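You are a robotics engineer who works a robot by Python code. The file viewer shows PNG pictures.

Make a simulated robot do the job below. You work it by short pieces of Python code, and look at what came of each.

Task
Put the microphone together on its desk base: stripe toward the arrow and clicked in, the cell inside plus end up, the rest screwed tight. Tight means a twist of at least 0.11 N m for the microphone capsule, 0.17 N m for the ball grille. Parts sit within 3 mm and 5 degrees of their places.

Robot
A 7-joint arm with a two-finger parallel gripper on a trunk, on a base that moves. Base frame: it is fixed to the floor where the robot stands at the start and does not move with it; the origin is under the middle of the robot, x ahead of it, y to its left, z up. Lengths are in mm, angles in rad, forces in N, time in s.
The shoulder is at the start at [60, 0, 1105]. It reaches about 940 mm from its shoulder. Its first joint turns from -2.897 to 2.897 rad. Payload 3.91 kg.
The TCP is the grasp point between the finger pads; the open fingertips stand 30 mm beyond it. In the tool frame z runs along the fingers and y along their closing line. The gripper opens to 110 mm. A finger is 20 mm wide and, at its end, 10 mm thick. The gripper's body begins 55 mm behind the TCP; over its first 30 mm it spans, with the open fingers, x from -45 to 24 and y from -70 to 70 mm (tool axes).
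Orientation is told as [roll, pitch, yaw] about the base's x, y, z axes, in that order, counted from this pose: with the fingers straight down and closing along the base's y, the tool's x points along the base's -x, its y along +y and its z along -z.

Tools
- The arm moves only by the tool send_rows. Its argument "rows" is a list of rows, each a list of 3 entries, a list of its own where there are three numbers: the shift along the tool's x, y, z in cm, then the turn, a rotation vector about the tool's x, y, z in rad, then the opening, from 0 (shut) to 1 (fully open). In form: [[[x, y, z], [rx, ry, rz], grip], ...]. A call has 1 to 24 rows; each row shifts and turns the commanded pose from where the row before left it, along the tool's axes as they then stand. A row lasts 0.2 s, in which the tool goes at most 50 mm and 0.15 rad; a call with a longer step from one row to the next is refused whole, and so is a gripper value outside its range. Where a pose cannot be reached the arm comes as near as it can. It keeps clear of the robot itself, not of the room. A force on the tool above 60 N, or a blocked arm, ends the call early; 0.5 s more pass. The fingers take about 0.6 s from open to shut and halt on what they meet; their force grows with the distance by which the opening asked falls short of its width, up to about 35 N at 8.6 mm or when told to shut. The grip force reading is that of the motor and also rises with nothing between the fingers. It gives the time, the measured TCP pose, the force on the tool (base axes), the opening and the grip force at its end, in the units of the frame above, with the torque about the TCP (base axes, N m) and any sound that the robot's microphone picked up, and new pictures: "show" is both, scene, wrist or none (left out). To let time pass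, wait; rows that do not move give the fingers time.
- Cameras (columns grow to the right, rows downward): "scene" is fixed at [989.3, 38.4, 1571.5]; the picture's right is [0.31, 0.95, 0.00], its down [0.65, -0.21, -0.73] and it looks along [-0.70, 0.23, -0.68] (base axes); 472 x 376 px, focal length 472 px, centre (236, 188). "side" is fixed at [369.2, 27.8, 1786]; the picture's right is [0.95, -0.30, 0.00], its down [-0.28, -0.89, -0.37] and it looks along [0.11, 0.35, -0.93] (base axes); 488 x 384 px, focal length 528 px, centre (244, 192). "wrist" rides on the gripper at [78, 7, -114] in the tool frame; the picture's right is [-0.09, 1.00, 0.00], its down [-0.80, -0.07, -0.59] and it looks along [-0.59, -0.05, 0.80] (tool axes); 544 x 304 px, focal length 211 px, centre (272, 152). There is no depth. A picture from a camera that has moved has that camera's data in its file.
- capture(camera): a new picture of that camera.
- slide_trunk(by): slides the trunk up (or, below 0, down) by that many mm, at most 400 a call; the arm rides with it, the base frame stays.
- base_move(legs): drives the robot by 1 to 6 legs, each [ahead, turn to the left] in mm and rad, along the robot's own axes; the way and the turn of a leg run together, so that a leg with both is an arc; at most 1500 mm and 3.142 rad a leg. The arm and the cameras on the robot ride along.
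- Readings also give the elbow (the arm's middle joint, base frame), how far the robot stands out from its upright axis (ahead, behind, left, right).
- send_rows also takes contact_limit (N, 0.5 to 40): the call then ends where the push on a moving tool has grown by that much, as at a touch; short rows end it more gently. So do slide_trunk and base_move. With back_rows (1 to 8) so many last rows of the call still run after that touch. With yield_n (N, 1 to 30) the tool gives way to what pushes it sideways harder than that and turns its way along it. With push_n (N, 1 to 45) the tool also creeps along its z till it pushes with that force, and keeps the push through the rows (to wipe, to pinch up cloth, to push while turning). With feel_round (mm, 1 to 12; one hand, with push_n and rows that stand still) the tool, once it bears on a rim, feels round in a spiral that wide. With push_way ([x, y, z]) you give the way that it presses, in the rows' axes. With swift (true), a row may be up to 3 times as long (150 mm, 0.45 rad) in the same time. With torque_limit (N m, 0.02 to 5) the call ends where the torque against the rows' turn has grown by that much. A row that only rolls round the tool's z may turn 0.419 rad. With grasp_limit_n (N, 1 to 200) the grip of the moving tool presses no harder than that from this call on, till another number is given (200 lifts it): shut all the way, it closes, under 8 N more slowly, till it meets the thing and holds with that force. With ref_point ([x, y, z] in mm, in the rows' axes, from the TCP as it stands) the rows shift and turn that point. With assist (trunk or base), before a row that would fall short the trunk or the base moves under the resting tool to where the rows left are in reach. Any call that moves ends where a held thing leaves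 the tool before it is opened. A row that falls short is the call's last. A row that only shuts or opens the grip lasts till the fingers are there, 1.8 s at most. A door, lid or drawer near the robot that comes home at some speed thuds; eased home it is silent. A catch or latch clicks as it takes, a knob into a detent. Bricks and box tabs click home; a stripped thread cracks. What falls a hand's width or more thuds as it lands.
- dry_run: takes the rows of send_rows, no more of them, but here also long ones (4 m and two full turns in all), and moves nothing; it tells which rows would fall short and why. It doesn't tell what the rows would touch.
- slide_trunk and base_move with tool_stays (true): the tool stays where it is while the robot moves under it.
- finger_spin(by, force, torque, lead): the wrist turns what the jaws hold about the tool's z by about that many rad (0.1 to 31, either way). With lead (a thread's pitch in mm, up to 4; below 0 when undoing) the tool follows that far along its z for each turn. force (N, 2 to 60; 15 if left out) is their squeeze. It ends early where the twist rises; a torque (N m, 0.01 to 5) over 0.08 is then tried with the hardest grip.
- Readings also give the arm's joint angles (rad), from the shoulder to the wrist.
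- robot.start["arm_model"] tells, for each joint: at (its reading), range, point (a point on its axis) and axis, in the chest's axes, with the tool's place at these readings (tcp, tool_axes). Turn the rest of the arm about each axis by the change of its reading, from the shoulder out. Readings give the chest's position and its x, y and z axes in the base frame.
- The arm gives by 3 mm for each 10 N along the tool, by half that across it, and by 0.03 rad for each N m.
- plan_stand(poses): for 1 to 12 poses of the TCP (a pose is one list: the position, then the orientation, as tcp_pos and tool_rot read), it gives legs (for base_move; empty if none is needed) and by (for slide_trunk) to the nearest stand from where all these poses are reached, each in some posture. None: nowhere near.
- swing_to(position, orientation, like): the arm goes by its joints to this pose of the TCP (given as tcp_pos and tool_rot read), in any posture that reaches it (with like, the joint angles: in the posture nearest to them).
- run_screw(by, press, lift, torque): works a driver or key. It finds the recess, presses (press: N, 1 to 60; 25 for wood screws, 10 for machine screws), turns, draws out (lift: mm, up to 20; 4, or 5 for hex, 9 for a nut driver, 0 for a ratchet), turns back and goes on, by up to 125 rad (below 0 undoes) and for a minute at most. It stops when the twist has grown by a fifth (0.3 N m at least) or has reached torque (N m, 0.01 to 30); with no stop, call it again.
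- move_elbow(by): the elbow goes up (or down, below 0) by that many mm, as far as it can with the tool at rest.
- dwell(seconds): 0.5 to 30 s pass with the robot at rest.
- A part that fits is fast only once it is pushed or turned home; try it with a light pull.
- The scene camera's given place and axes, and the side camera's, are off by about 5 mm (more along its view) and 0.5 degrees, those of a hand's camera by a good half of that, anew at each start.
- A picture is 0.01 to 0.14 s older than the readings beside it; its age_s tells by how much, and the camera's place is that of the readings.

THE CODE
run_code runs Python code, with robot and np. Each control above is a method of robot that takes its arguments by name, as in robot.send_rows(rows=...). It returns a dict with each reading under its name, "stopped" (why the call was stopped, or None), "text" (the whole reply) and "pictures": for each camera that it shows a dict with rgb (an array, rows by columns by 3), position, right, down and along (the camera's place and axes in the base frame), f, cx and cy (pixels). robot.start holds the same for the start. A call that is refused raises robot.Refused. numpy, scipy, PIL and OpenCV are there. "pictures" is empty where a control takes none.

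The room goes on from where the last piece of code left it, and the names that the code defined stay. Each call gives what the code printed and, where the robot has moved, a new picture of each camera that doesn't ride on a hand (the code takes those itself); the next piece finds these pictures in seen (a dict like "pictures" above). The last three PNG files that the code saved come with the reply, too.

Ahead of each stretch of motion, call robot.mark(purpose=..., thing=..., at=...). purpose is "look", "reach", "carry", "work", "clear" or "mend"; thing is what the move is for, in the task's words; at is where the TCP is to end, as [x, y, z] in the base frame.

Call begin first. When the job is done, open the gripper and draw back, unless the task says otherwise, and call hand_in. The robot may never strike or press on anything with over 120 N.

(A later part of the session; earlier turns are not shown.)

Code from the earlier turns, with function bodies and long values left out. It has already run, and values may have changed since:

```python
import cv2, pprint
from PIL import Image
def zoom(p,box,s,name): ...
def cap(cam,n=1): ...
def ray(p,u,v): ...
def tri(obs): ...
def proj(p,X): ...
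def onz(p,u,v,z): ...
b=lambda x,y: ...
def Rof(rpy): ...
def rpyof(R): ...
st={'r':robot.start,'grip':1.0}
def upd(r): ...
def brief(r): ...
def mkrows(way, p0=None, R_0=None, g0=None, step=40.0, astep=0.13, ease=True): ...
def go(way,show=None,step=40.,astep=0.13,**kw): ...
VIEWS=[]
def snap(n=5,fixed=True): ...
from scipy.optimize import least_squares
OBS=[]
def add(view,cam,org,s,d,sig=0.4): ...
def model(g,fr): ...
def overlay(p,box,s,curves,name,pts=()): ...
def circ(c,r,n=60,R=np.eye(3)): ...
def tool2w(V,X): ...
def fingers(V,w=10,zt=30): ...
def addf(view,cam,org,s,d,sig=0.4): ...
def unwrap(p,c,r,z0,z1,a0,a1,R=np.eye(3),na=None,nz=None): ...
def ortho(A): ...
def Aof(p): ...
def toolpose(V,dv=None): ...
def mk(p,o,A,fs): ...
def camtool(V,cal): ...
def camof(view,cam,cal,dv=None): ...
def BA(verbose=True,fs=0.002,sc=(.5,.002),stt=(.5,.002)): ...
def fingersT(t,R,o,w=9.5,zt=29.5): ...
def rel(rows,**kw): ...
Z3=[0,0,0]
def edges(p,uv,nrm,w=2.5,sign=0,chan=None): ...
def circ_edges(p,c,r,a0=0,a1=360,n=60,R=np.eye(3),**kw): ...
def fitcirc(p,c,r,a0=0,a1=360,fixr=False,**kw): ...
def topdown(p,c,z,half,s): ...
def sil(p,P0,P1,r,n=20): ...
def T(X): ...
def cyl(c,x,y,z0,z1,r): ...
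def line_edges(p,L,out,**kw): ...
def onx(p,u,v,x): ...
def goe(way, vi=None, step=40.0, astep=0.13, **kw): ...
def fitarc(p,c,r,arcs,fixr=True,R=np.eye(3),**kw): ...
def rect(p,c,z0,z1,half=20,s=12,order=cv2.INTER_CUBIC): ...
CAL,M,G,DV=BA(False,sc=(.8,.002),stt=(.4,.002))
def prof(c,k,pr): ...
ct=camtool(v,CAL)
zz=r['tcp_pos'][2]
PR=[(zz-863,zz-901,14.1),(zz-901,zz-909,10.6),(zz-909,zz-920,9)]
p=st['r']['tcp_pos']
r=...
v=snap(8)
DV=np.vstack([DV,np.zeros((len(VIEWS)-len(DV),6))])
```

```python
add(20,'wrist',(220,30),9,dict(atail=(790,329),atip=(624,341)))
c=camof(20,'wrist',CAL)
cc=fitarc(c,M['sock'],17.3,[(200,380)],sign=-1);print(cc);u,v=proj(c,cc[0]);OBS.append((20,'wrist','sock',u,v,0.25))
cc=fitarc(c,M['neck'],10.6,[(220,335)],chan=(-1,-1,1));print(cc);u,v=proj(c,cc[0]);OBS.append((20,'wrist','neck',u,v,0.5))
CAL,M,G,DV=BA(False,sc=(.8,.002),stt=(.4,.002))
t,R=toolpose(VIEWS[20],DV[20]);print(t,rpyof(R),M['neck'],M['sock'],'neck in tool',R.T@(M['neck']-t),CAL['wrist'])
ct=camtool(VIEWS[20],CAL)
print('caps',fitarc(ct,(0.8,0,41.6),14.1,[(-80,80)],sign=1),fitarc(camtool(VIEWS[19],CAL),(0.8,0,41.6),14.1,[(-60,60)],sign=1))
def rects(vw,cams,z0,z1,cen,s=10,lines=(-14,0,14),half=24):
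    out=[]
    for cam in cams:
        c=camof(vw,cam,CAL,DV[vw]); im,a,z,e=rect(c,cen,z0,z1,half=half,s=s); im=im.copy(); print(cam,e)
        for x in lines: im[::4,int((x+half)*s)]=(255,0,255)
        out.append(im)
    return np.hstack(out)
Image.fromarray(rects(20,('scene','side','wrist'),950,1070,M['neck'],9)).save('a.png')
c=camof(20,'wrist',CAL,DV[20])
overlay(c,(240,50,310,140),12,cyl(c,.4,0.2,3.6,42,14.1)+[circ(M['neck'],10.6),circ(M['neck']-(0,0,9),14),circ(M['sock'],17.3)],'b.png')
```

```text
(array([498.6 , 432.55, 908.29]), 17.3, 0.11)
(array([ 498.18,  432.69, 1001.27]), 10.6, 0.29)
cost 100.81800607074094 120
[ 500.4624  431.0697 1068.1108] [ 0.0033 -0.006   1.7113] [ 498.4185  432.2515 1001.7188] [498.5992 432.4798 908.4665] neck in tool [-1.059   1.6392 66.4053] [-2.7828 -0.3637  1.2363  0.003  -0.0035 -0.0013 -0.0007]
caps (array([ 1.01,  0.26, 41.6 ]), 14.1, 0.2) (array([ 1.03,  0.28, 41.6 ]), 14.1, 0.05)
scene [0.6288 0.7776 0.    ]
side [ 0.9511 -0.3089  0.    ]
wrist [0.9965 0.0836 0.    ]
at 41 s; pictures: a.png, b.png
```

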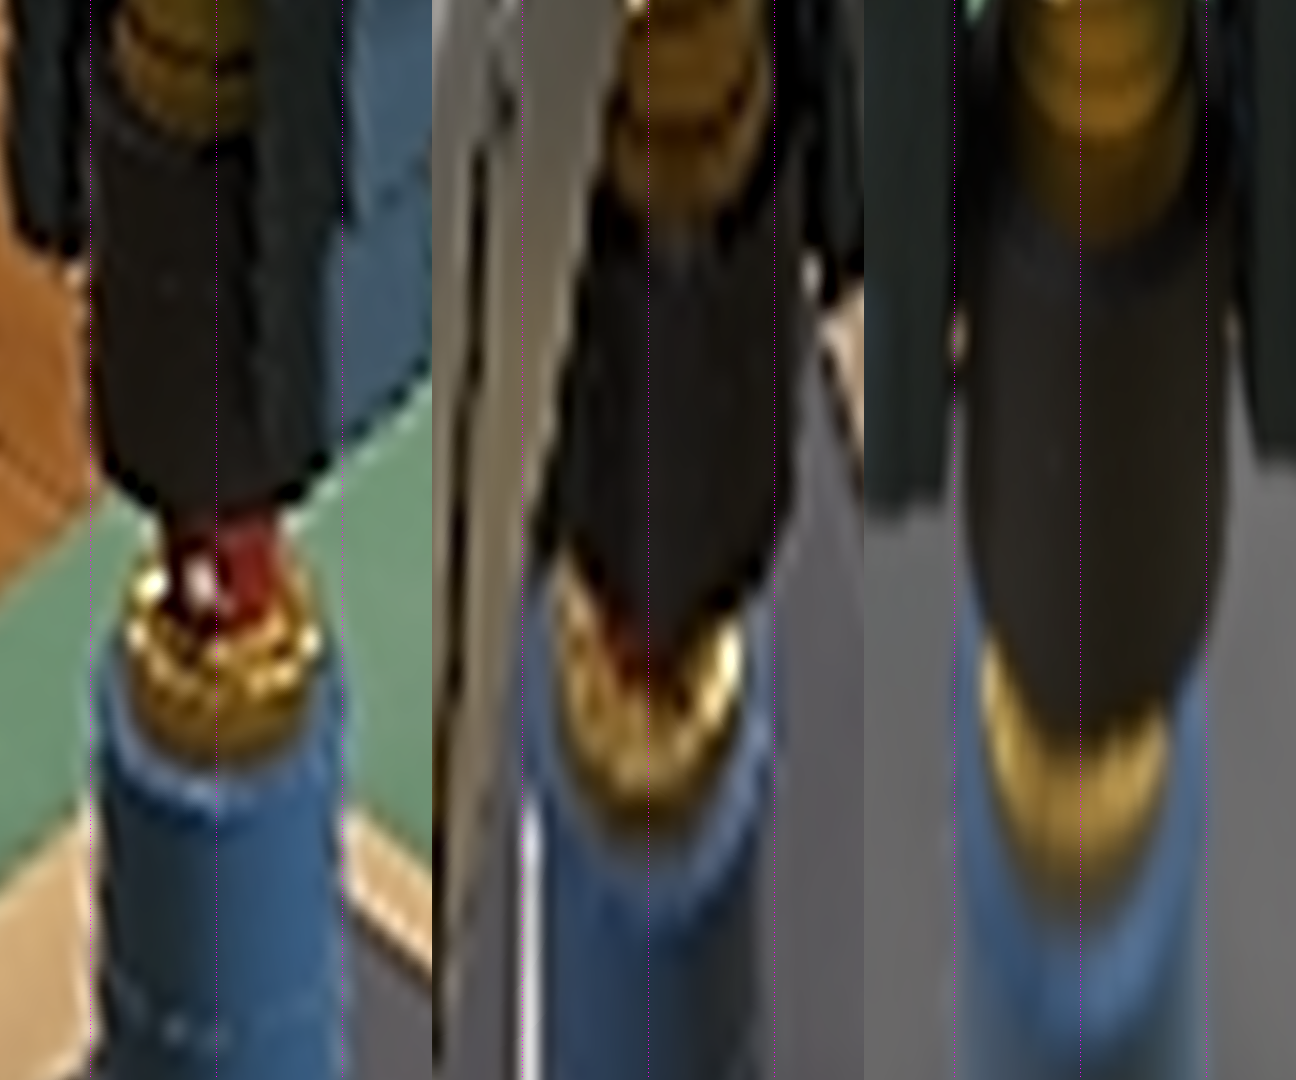

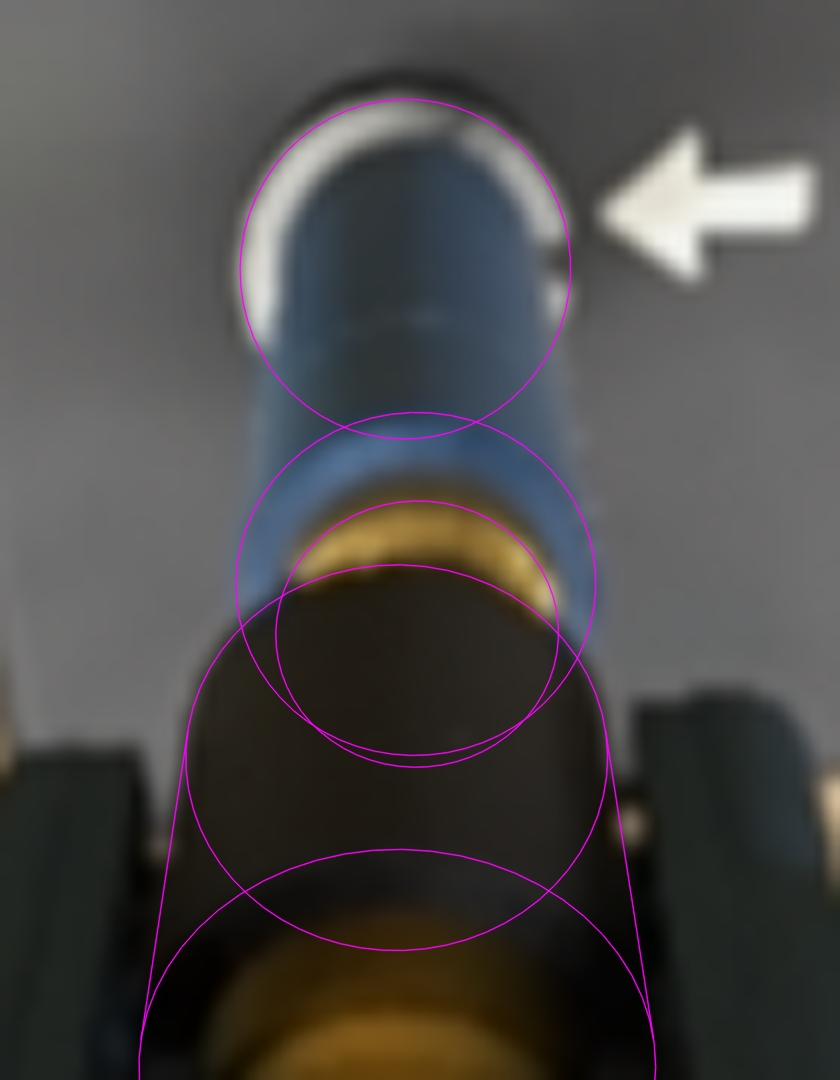

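```python
r=rel([[[-0.19,0.145,0.4],[-0.005,0.002,0],0]]+[[[0,0,0.42],Z3,0]]*4,contact_limit=3,ref_point=[0.5,0.2,42])
v=snap(8)
DV=np.vstack([DV,np.zeros((len(VIEWS)-len(DV),6))])
Image.fromarray(rects(21,('scene','side','wrist'),945,1050,M['neck'],10)).save('a.png')
ct=camtool(v,CAL);zz=r['tcp_pos'][2]
print('socket',fitarc(ct,(0,0,zz-908.4),17.3,[(-100,70)],sign=-1))
```

```text
{'time_s': 42.2, 'tcp_pos': [499.5, 433.0, 1049.9], 'tool_rot': [0.005, -0.005, 1.709], 'force': [0.1, 0.4, -0.9], 'moment': [-0.02, -0.03, -0.01], 'opening': 28.0, 'grip_force': 35.5, 'stopped': None}
    joint angles: [-0.468, 0.794, 0.548, 1.257, -0.405, 1.199, -0.682]
    joints allow a turn about the tool's z of: [4.363, -2.618]
view 21
scene [0.6288 0.7776 0.    ]
side [ 0.9511 -0.3089  0.    ]
wrist [0.9969 0.0785 0.    ]
socket (array([  1.96,   1.19, 141.5 ]), 17.3, 0.12)
at 42 s; pictures: scene, side, a.png
```

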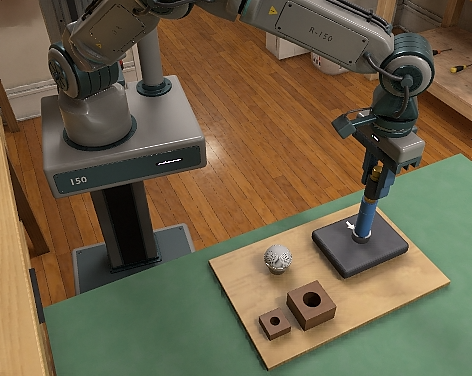

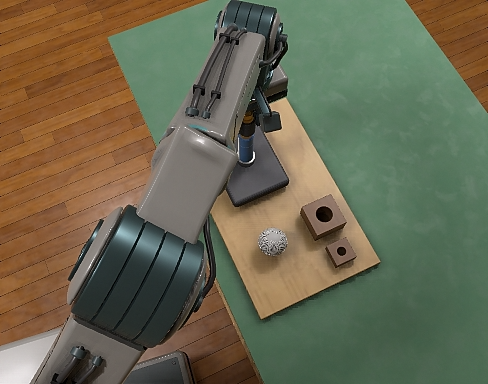

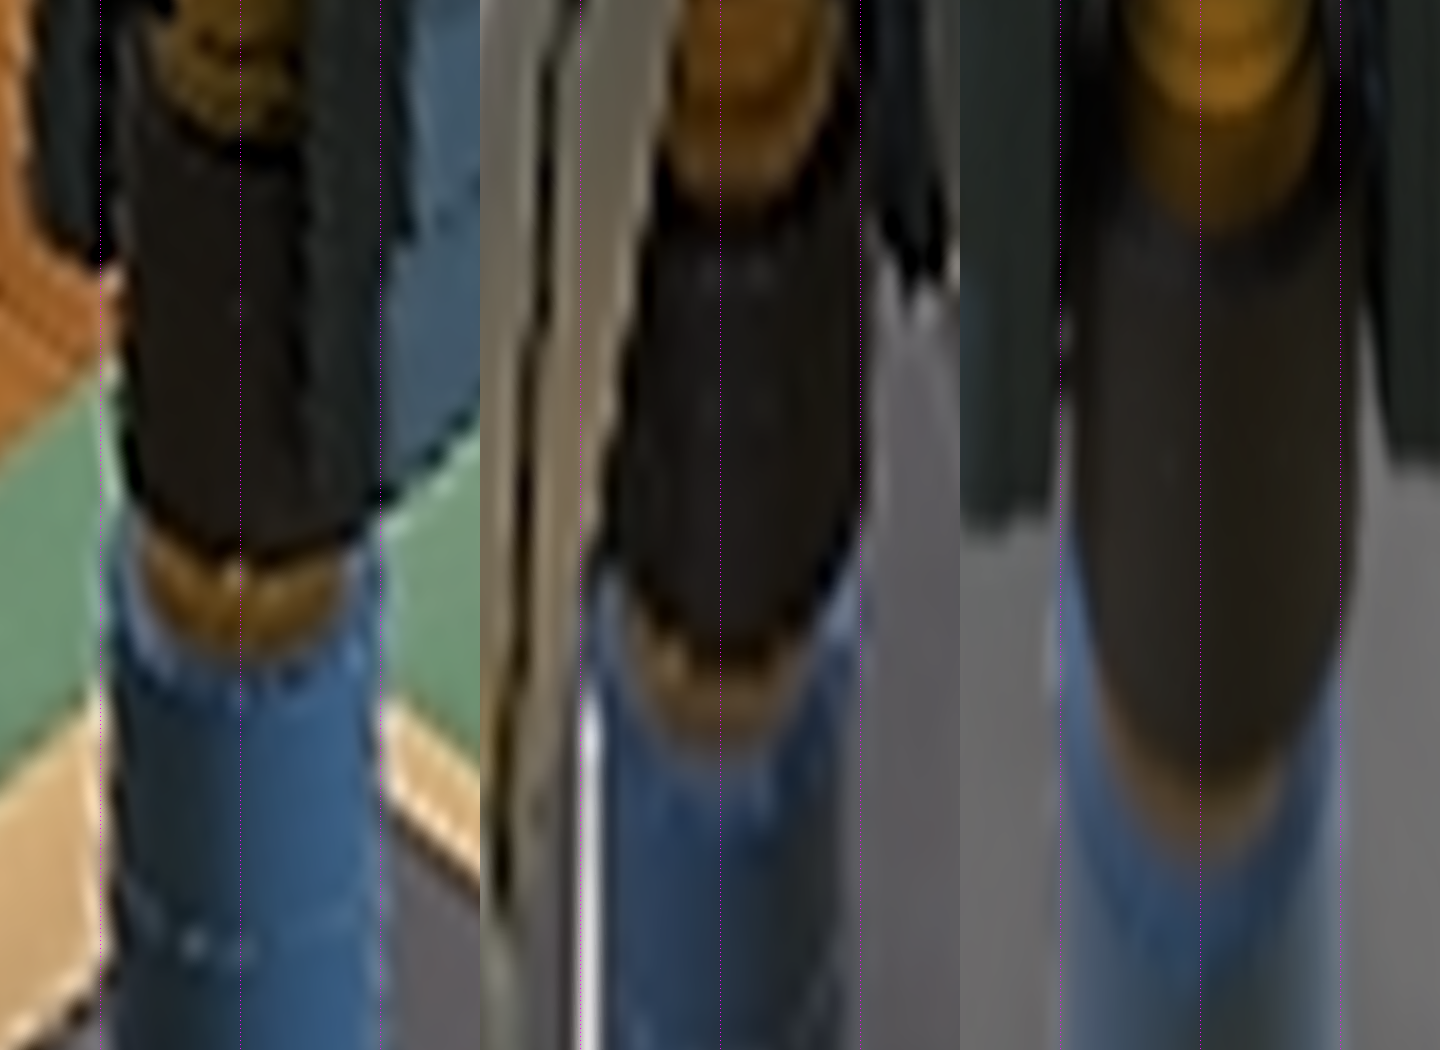

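```python
r=rel([[[0.08,0.1,0.2],Z3,0]]+[[[0,0,0.2],Z3,0]]*7,contact_limit=4)
v=snap(6)
DV=np.vstack([DV,np.zeros((len(VIEWS)-len(DV),6))])
Image.fromarray(rects(22,('scene','side','wrist'),945,1050,M['neck'],10)).save('a.png')
```

```text
{'time_s': 44.2, 'tcp_pos': [499.1, 431.7, 1039.1], 'tool_rot': [-0.001, -0.004, 1.709], 'force': [0.1, -0.4, 0.9], 'moment': [-0.02, -0.01, 0.02], 'opening': 28.0, 'grip_force': 34.7, 'stopped': "stopped in row 8: the force on the tool changed by as much as was asked; the commanded pose now lies on the row's line, as far along as the tool got"}
    joint angles: [-0.468, 0.796, 0.543, 1.285, -0.41, 1.168, -0.675]
    joints allow a turn about the tool's z of: [4.363, -2.618]
    stopped in row 8: the force on the tool changed by as much as was asked; the commanded pose now lies on the row's line, as far along as the tool got
view 22
scene [0.6288 0.7776 0.    ]
side [ 0.9511 -0.3089  0.    ]
wrist [0.9984 0.0571 0.    ]
at 44 s; pictures: scene, side, a.png
```

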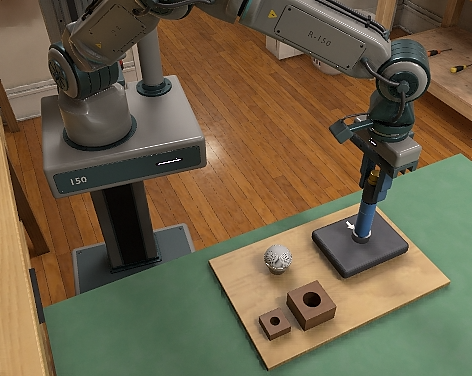

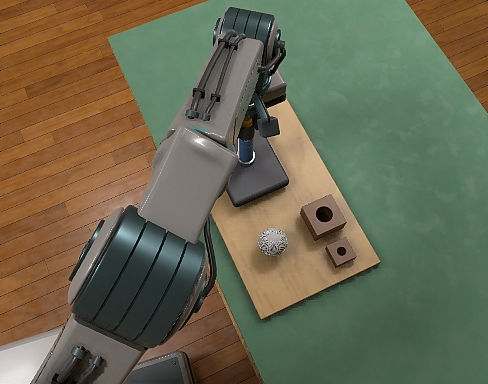

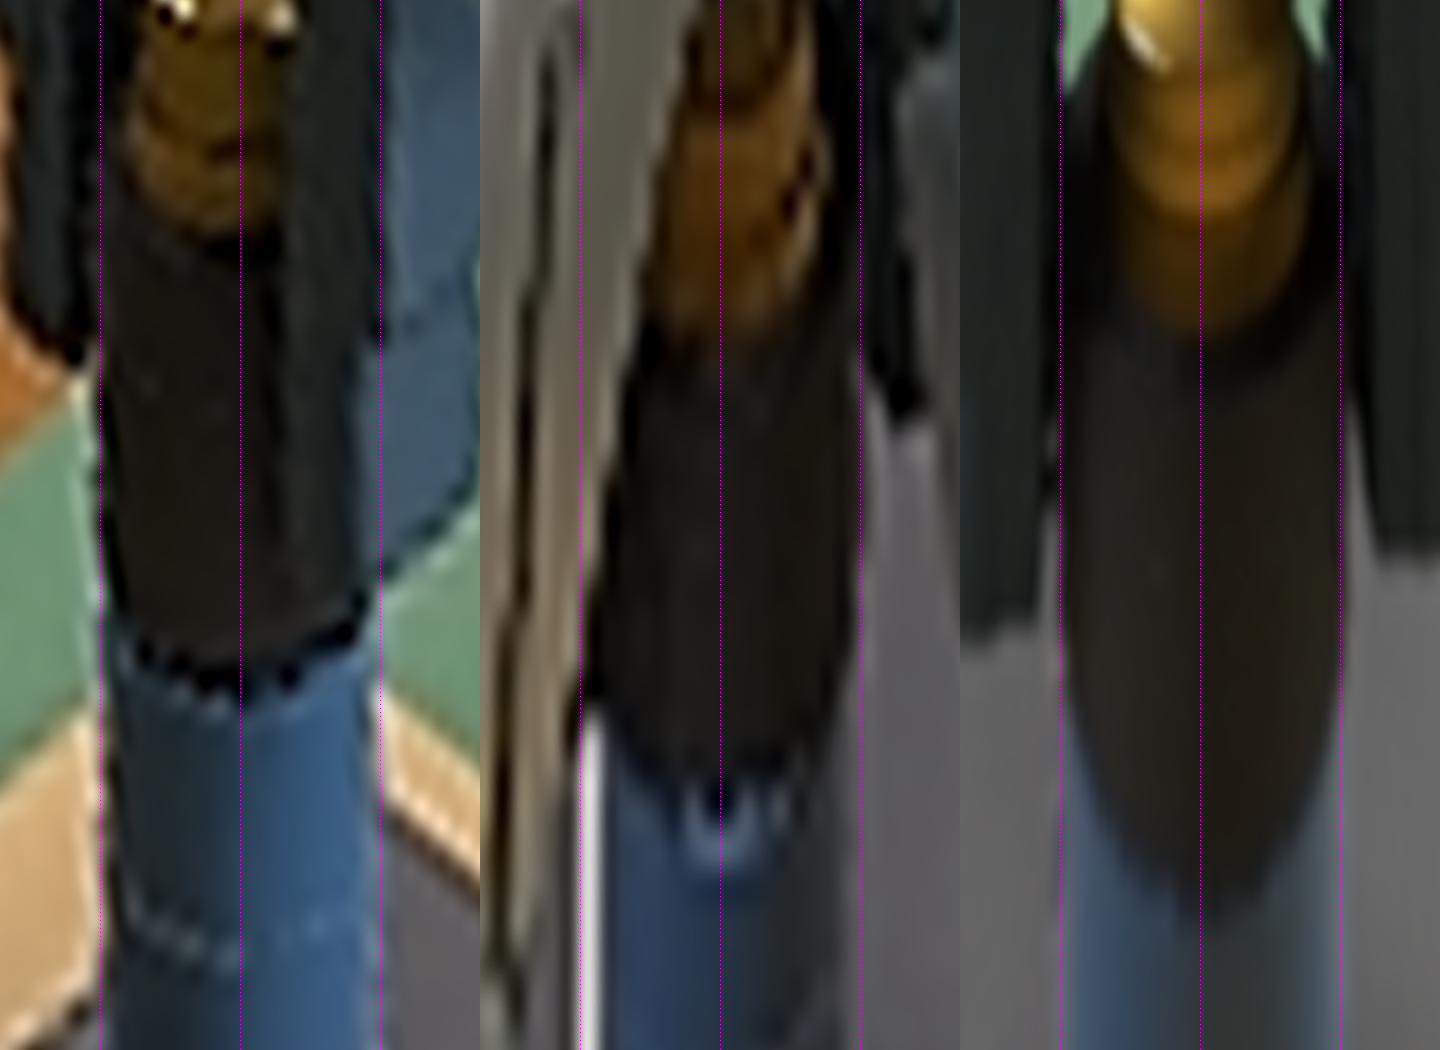

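```python
robot.mark(purpose='work',thing='microphone capsule',at=[498.7,432,1035])
r=rel([[Z3,[0,0,0.15],0]]+[[Z3,[0,0,0.3],0]]*13+[[Z3,[0,0,0.15],0]],push_n=4,torque_limit=0.12,ref_point=[0.4,0.2,42])
v=snap(6)
DV=np.vstack([DV,np.zeros((len(VIEWS)-len(DV),6))])
Image.fromarray(rects(23,('scene','side','wrist'),945,1050,M['neck'],10)).save('a.png')
```

```text
{'time_s': 47.6, 'tcp_pos': [499.3, 430.8, 1038.2], 'tool_rot': [0.0, 0.0, -2.492], 'force': [2.0, -0.4, 3.3], 'moment': [-0.05, -0.23, 0.02], 'opening': 28.0, 'grip_force': 34.9, 'stopped': None}
    joint angles: [-1.058, 0.785, -0.487, 1.283, 0.37, 1.162, 3.037]
    joints allow a turn about the tool's z of: [0.175, -6.283]
view 23
scene [0.6288 0.7776 0.    ]
side [ 0.9511 -0.3089  0.    ]
wrist [-0.5252  0.851   0.    ]
at 48 s; pictures: scene, side, a.png
```

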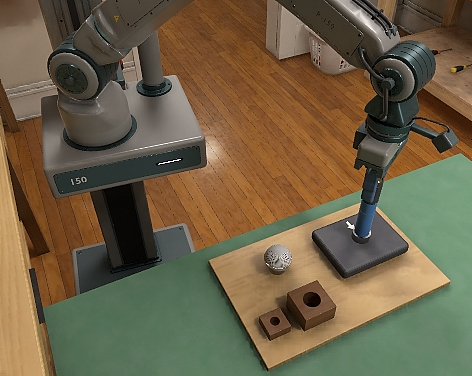

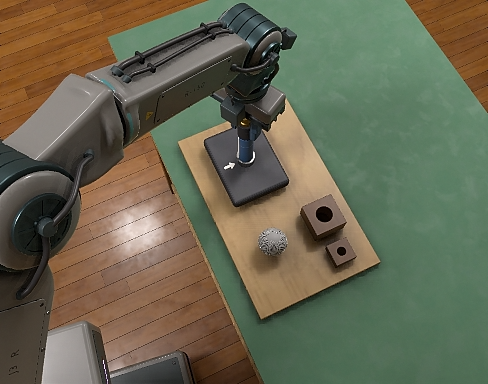

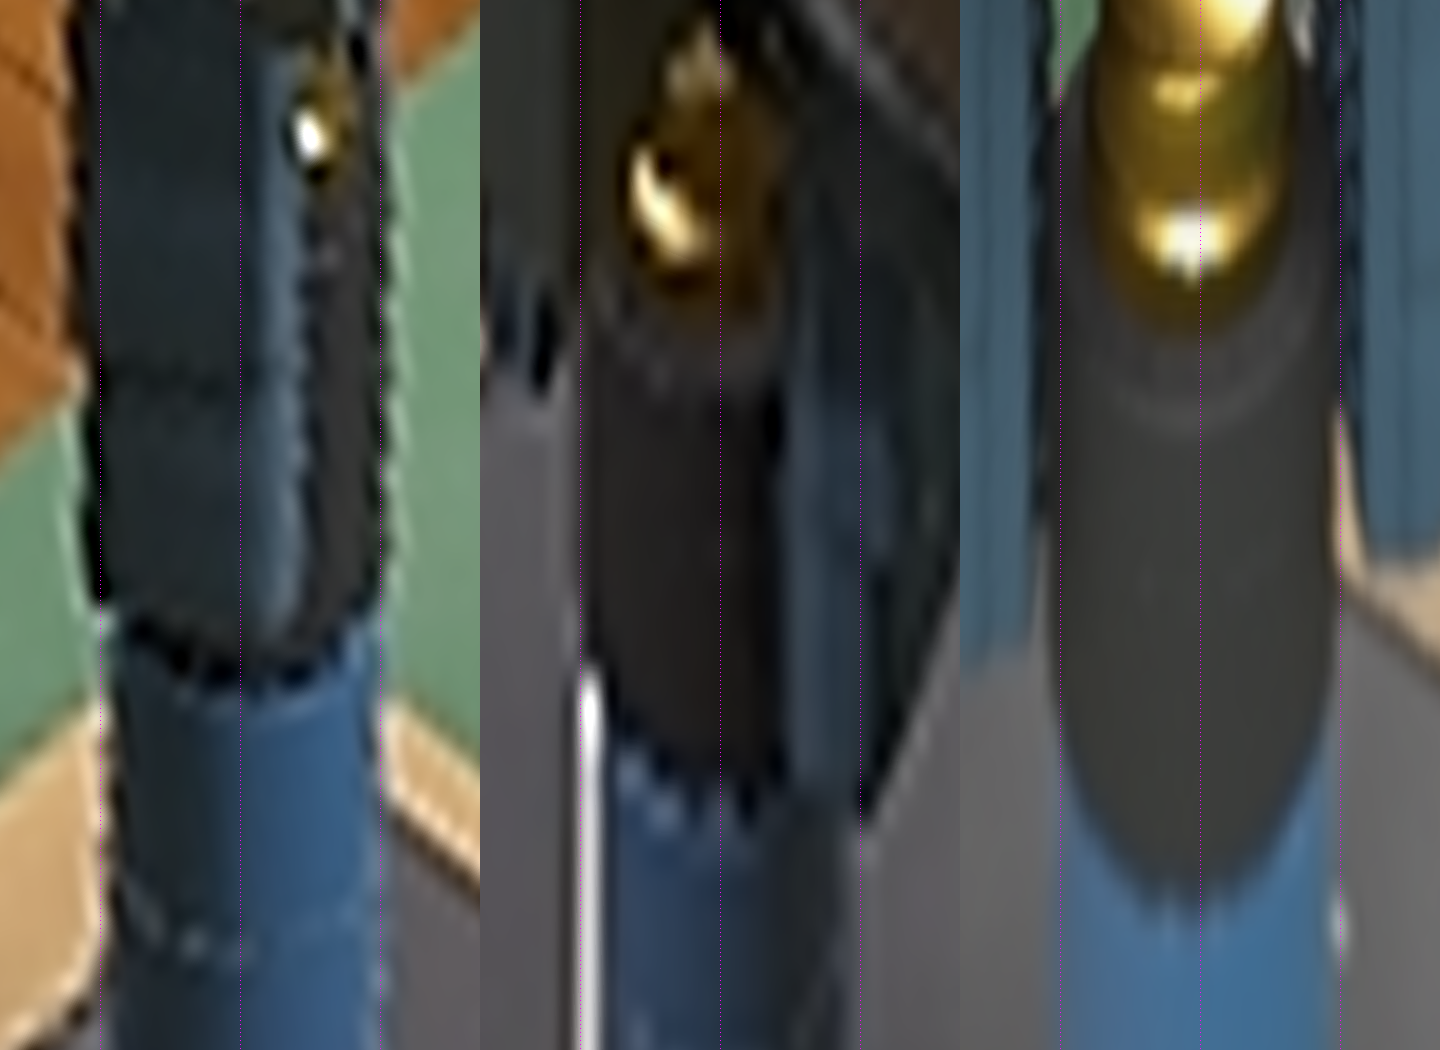

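```python
r=upd(robot.finger_spin(by=12,force=15,torque=0.16,lead=1.5)); brief(r); print(r['text'])
v=snap(6)
DV=np.vstack([DV,np.zeros((len(VIEWS)-len(DV),6))])
Image.fromarray(rects(24,('scene','side','wrist'),945,1050,M['neck'],10)).save('a.png')
```

```text
{'time_s': 93.6, 'tcp_pos': [498.7, 432.3, 1036.6], 'tool_rot': [-0.006, 0.011, -1.937], 'force': [-0.2, -0.1, -0.3], 'moment': [0.01, -0.05, -0.05], 'opening': 44.3, 'grip_force': 0.0, 'stopped': None}
    mean force: [-0.06, 0.11, 0.14]
    joint angles: [-0.993, 0.764, -0.377, 1.29, 0.297, 1.133, 2.525]
    fingers rolled: 12.008
    strokes: 5
time_s: 93.6
tcp_pos: [498.7, 432.3, 1036.6]
tool_rot: [-0.006, 0.011, -1.937]
force: [-0.2, -0.1, -0.3]
mean force: [-0.06, 0.11, 0.14]
moment: [0.01, -0.05, -0.05]
opening: 44.3
grip_force: 0.0
joint angles: [-0.993, 0.764, -0.377, 1.29, 0.297, 1.133, 2.525]
elbow: [228.4, 233.9, 1355.3]
trunk travel left (down, up): [-550.0, 60.0]
robot x, y, heading: [1.7, 1.5, -0.0]
stands out: [560.0, 250.0, 528.0, 258.0]
chest position: [0.5, -0.0, 1104.1]
chest axes: [[1.0, 0.0, -0.0001], [0.0, 1.0, -0.0003], [0.0001, 0.0003, 1.0]]
fingers rolled: 12.008
strokes: 5
view 24
scene [0.6288 0.7776 0.    ]
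side [ 0.9511 -0.3089  0.    ]
wrist [-0.8915  0.453   0.    ]
at 94 s; pictures: scene, side, a.png
```

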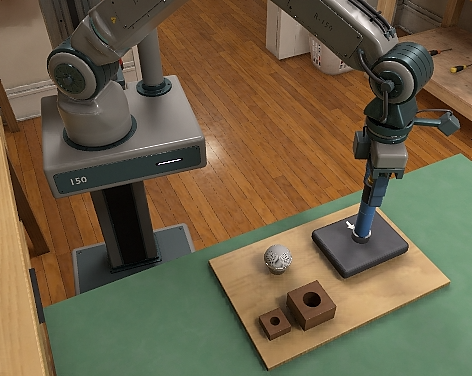

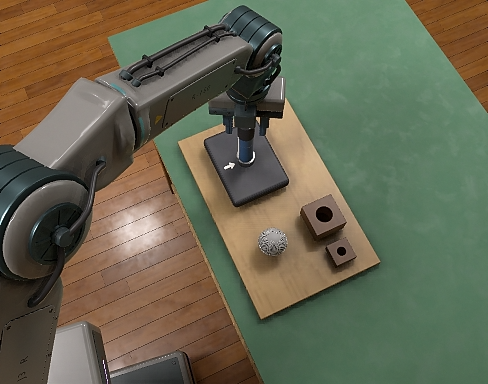

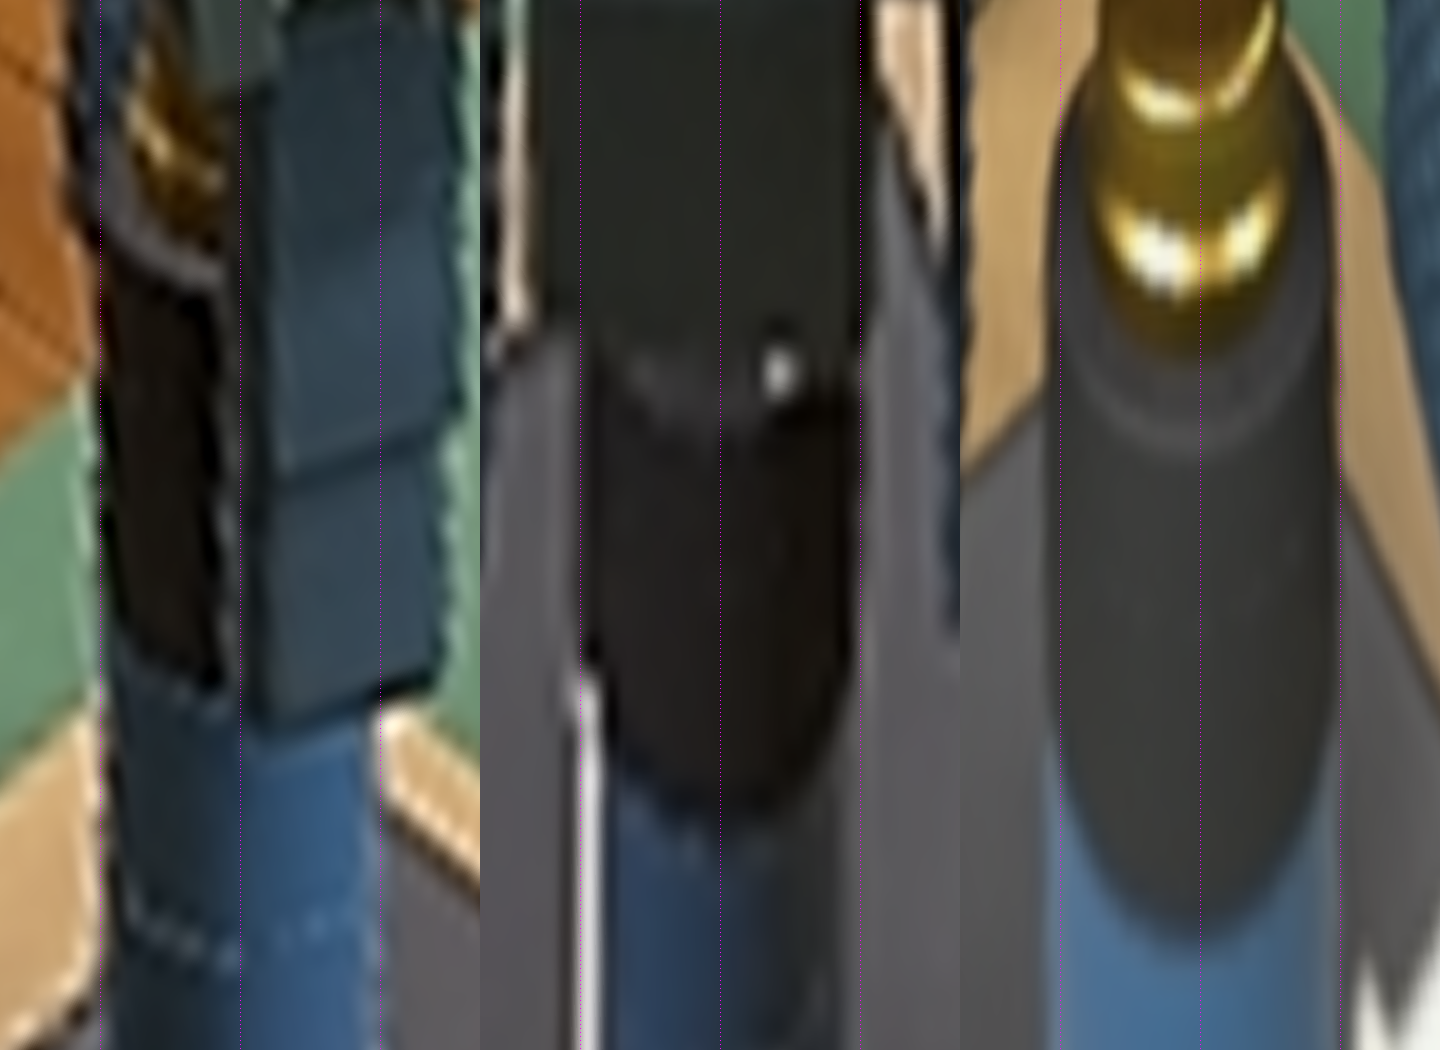

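```python
r=upd(robot.finger_spin(by=14,force=15,torque=0.16,lead=1.2)); brief(r)
v=snap(6)
DV=np.vstack([DV,np.zeros((len(VIEWS)-len(DV),6))])
Image.fromarray(rects(25,('scene','side','wrist'),945,1050,M['neck'],10)).save('a.png')
```

```text
{'time_s': 115.7, 'tcp_pos': [499.1, 433.9, 1035.5], 'tool_rot': [0.001, 0.009, -0.46], 'force': [0.3, -0.5, -0.9], 'moment': [-0.01, 0.0, 0.03], 'opening': 44.2, 'grip_force': 0.1, 'stopped': 'the twist at the wrist rose to the torque asked for'}
    mean force: [-0.23, -0.11, 0.08]
    joint angles: [-0.806, 0.744, -0.051, 1.279, 0.047, 1.121, 1.208]
    fingers rolled: 2.286
    strokes: 3
    stopped: the twist at the wrist rose to the torque asked for
view 25
scene [0.6288 0.7776 0.    ]
side [ 0.9511 -0.3089  0.    ]
wrist [-0.529  -0.8486  0.    ]
at 116 s; pictures: scene, side, a.png
```

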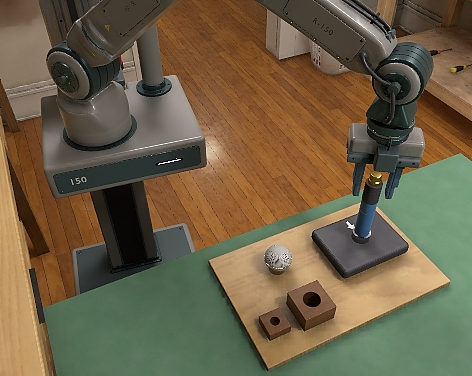

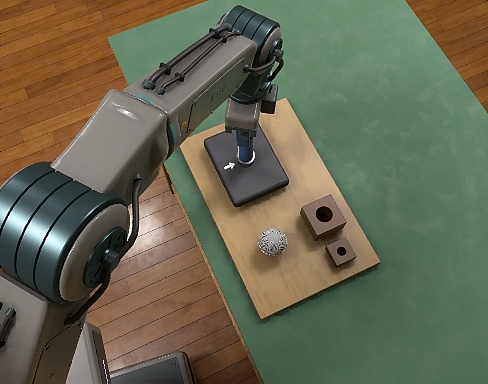

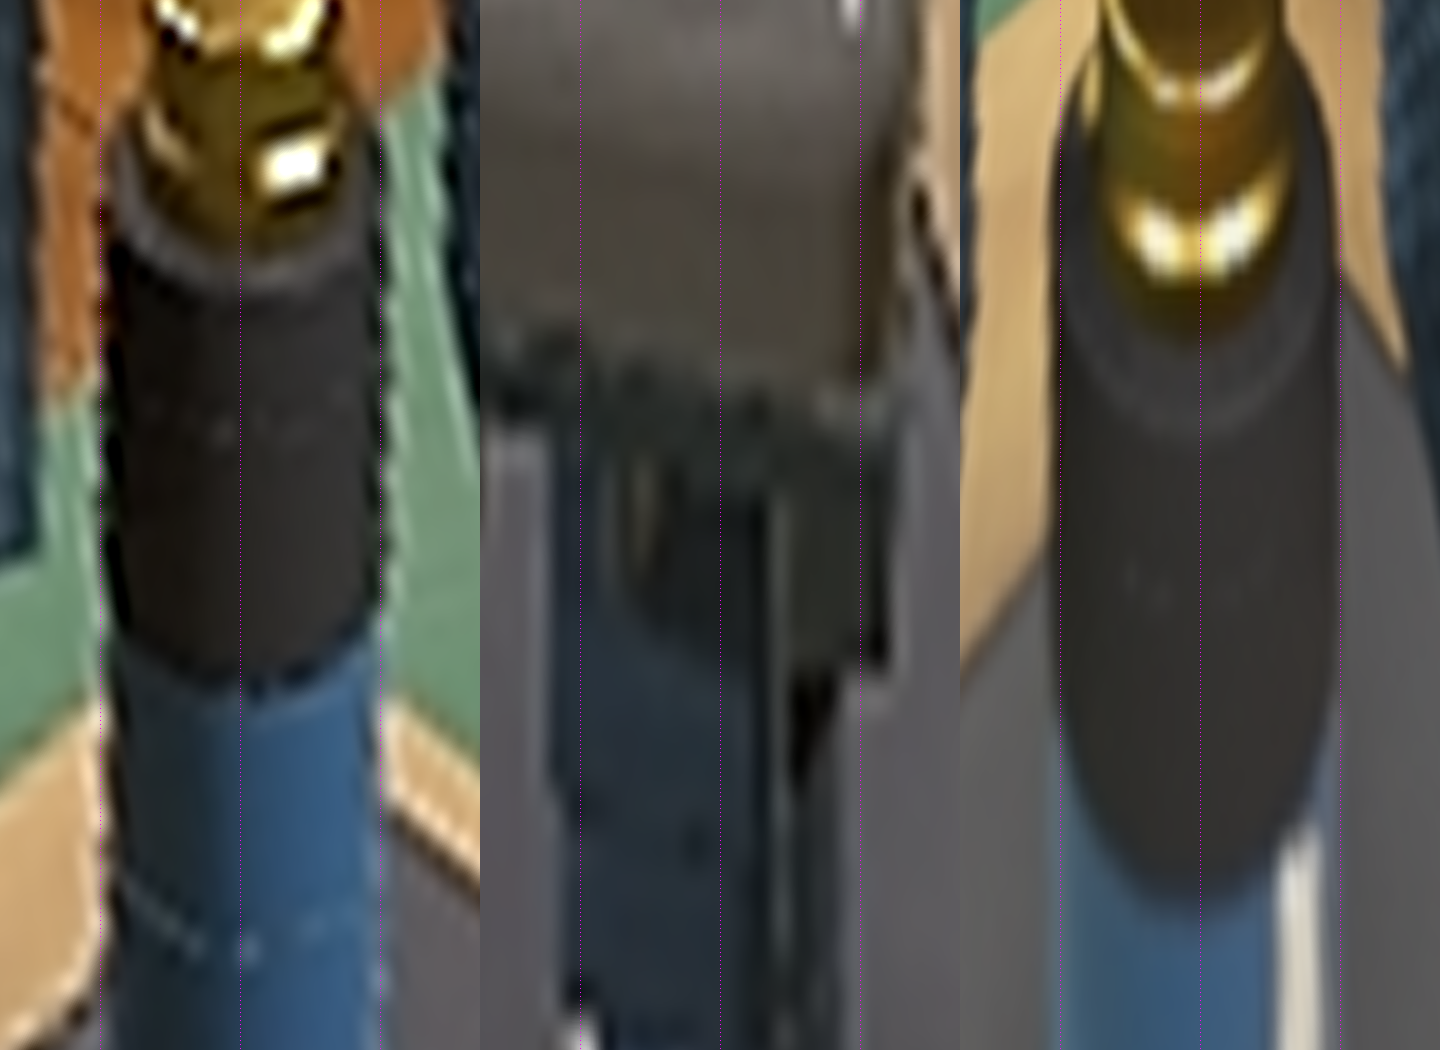

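```python
c=camof(25,'wrist',CAL,DV[25]);nk=M['neck']
cc=fitarc(c,M['sock'],17.3,[(60,170),(205,240)],sign=-1);print(cc, M['sock'])
im1,A,Z=unwrap(c,(nk[0]+cc[0][0]-M['sock'][0],nk[1]+cc[0][1]-M['sock'][1],0),14,970,1010,110,230,nz=481)
c3=camof(3,'wrist',CAL,DV[3]);h=M['hand'];dz=nk[2]-h[2]
im2,A,Z=unwrap(c3,(h[0],h[1],0),14,970-dz,1010-dz,110-54,230-54,nz=481)
Image.fromarray(np.hstack([im1,im2])).save('a.png')
def sphsil(p,C,r,n=72):
    d=np.array(C,float)-p['position'];D=np.linalg.norm(d);d/=D
    e1=np.cross(d,[0,0,1.]);e1/=np.linalg.norm(e1);e2=np.cross(d,e1)
    t=np.linspace(0,2*np.pi,n)
    return C-d*r*r/D+r*np.sqrt(1-r*r/D/D)*(np.cos(t)[:,None]*e1+np.sin(t)[:,None]*e2)
def sph_edges(p,C,r,**kw):
    uv=proj(p,sphsil(p,C,r));n=proj(p,sphsil(p,C,r+.1))-uv;n/=np.linalg.norm(n,axis=1)[:,None]
    return edges(p,uv,n,**kw)
BC=np.array([495.5,265.3,891.7]);BR=25.
cams=[camof(v_,cm,CAL,DV[v_]) for v_,cm in((1,'wrist'),(2,'wrist'),(3,'wrist'),(0,'scene'),(0,'side'),(0,'wrist'))]
for it in range(3):
    rays=[]
    for p in cams:
        e,g=sph_edges(p,BC,BR,chan=(1,0,-1),w=3)
        for (u,v),gg in zip(e,g):
            if gg>3 and v>2: rays.append(ray(p,u,v))
    O=np.array([x[0] for x in rays]);Dd=np.array([x[1] for x in rays])
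    s=least_squares(lambda x:np.linalg.norm(np.cross(x[:3]-O,Dd),axis=1)-x[3],np.r_[BC,BR],loss='cauchy',f_scale=.4);BC,BR=s.x[:3],s.x[3]
    print(BC,BR,np.median(abs(s.fun)))
ims=[]
for p in cams:
    u,v=proj(p,BC);rr=int(36*p['f']/((BC-p['position'])@p['along']))+2;box=(int(u)-rr,max(0,int(v)-rr),int(u)+rr,max(0,int(v)-rr)+2*rr)
    overlay(p,box,10,[sphsil(p,BC,BR),circ((BC[0],BC[1],G['bz']),16)],'t.png');ims.append(cv2.resize(np.array(Image.open('t.png')),(480,480),interpolation=cv2.INTER_AREA))
import os;os.remove('t.png')
Image.fromarray(np.vstack([np.hstack(ims[:3]),np.hstack(ims[3:])])).save('b.png')
```

```text
(array([499.48, 432.33, 908.47]), 17.3, 0.13) [498.5992 432.4798 908.4665]
[495.8295 264.8769 891.8821] 25.203891604436336 0.2938838280140068
[495.8212 264.8784 891.8039] 25.23389945825329 0.3092179262815442
[495.8223 264.8828 891.8154] 25.225598236928057 0.3121495476831857
at 116 s; pictures: a.png, b.png
```

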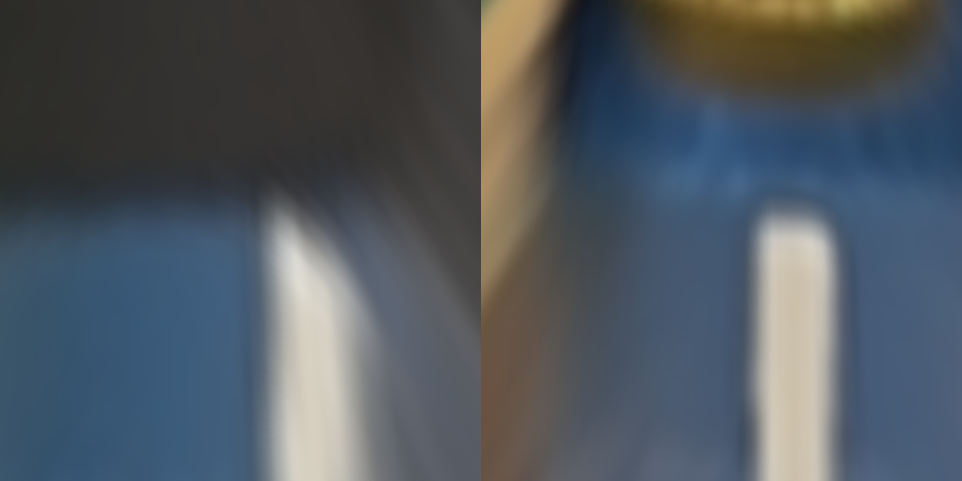

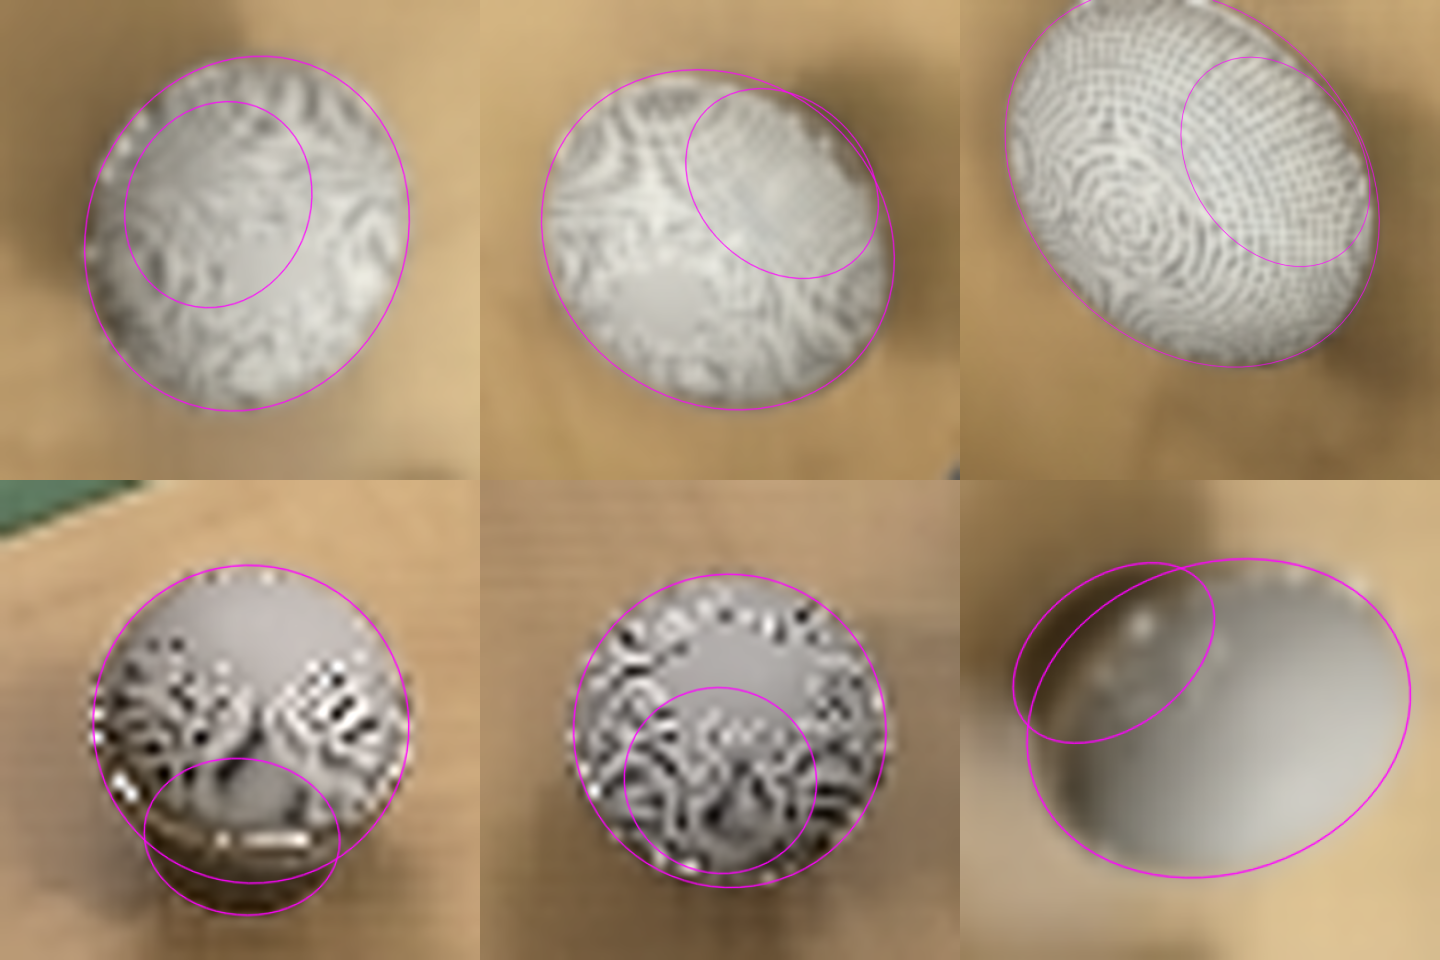

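```python
st['grip']=0.4
robot.mark(purpose='clear',thing='microphone capsule',at=[499,433,1092])
r=go([((499,433.5,1062),(0,0,-0.42),0.44,27),((499,433,1092),(0,0,-0.3),0.5,30)])
v=snap(6)
robot.mark(purpose='reach',thing='ball grille',at=[495.8,264.9,903])
r=go([((498,385,1092),(0,0,0.0),0.56),((496,285,1010),(0,0,0.8),0.66),((495.8,264.9,958),(0,0,1.2),0.68)],astep=0.14)
v=snap(8)
DV=np.vstack([DV,np.zeros((len(VIEWS)-len(DV),6))])
def fitsph(p,C,r,fixr=True,fixz=False,mask=None):
    C=np.array(C,float)
    for it in range(4):
        e,g=sph_edges(p,C,r,chan=(1,0,-1),w=4)
        ok=g>3
        if mask is not None: ok&=mask(e)
        Dd=np.array([ray(p,u,v)[1] for u,v in e[ok]]);O=p['position']
        f=lambda x:np.linalg.norm(np.cross((np.r_[x[:2],C[2]] if fixz else x[:3])-O,Dd),axis=1)-(r if fixr else x[3])
        s=least_squares(f,np.r_[C,r],loss='cauchy',f_scale=.3);C=np.r_[s.x[:2],C[2]] if fixz else s.x[:3]; r=r if fixr else s.x[3]
    return C.round(2),round(float(r),2),round(float(np.median(abs(s.fun))),2),int(ok.sum())
ct=camtool(v,CAL);C0=Rof(r['tool_rot']).T@(BC-r['tcp_pos']);print(C0,fitsph(ct,C0,BR),fitsph(ct,C0,BR,False,True))
overlay(ct,(210,50,335,170),9,[sphsil(ct,C0,BR)],'a.png')
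zoom(v['scene'],(335,160,405,255),11,'b.png')
```

```text
{'time_s': 116.8, 'tcp_pos': [496.0, 430.7, 1091.4], 'tool_rot': [0.001, -0.004, -0.299], 'force': [0.5, 0.8, 0.1], 'moment': [-0.01, -0.02, 0.02], 'opening': 55.0, 'grip_force': 0.1, 'stopped': None}
    joint angles: [-0.792, 0.681, -0.023, 1.223, 0.014, 1.234, 1.068]
    joints allow a turn about the tool's z of: [2.269, -4.538]
view 26
{'time_s': 119.8, 'tcp_pos': [498.9, 268.1, 958.6], 'tool_rot': [0.007, 0.002, 1.202], 'force': [-0.6, -0.2, -0.1], 'moment': [-0.01, -0.01, -0.02], 'opening': 75.3, 'grip_force': 0.0, 'stopped': None}
    joint angles: [-0.339, 0.628, 0.276, 1.784, -0.227, 0.766, -0.473]
    joints allow a turn about the tool's z of: [4.538, -3.142]
view 27
[ 3.9768  1.2434 66.803 ] (array([ 3.45,  1.48, 66.75]), 25.23, 0.26, 72) (array([ 3.41,  1.45, 66.8 ]), 25.23, 0.27, 72)
at 120 s; pictures: scene, side, a.png, b.png
```

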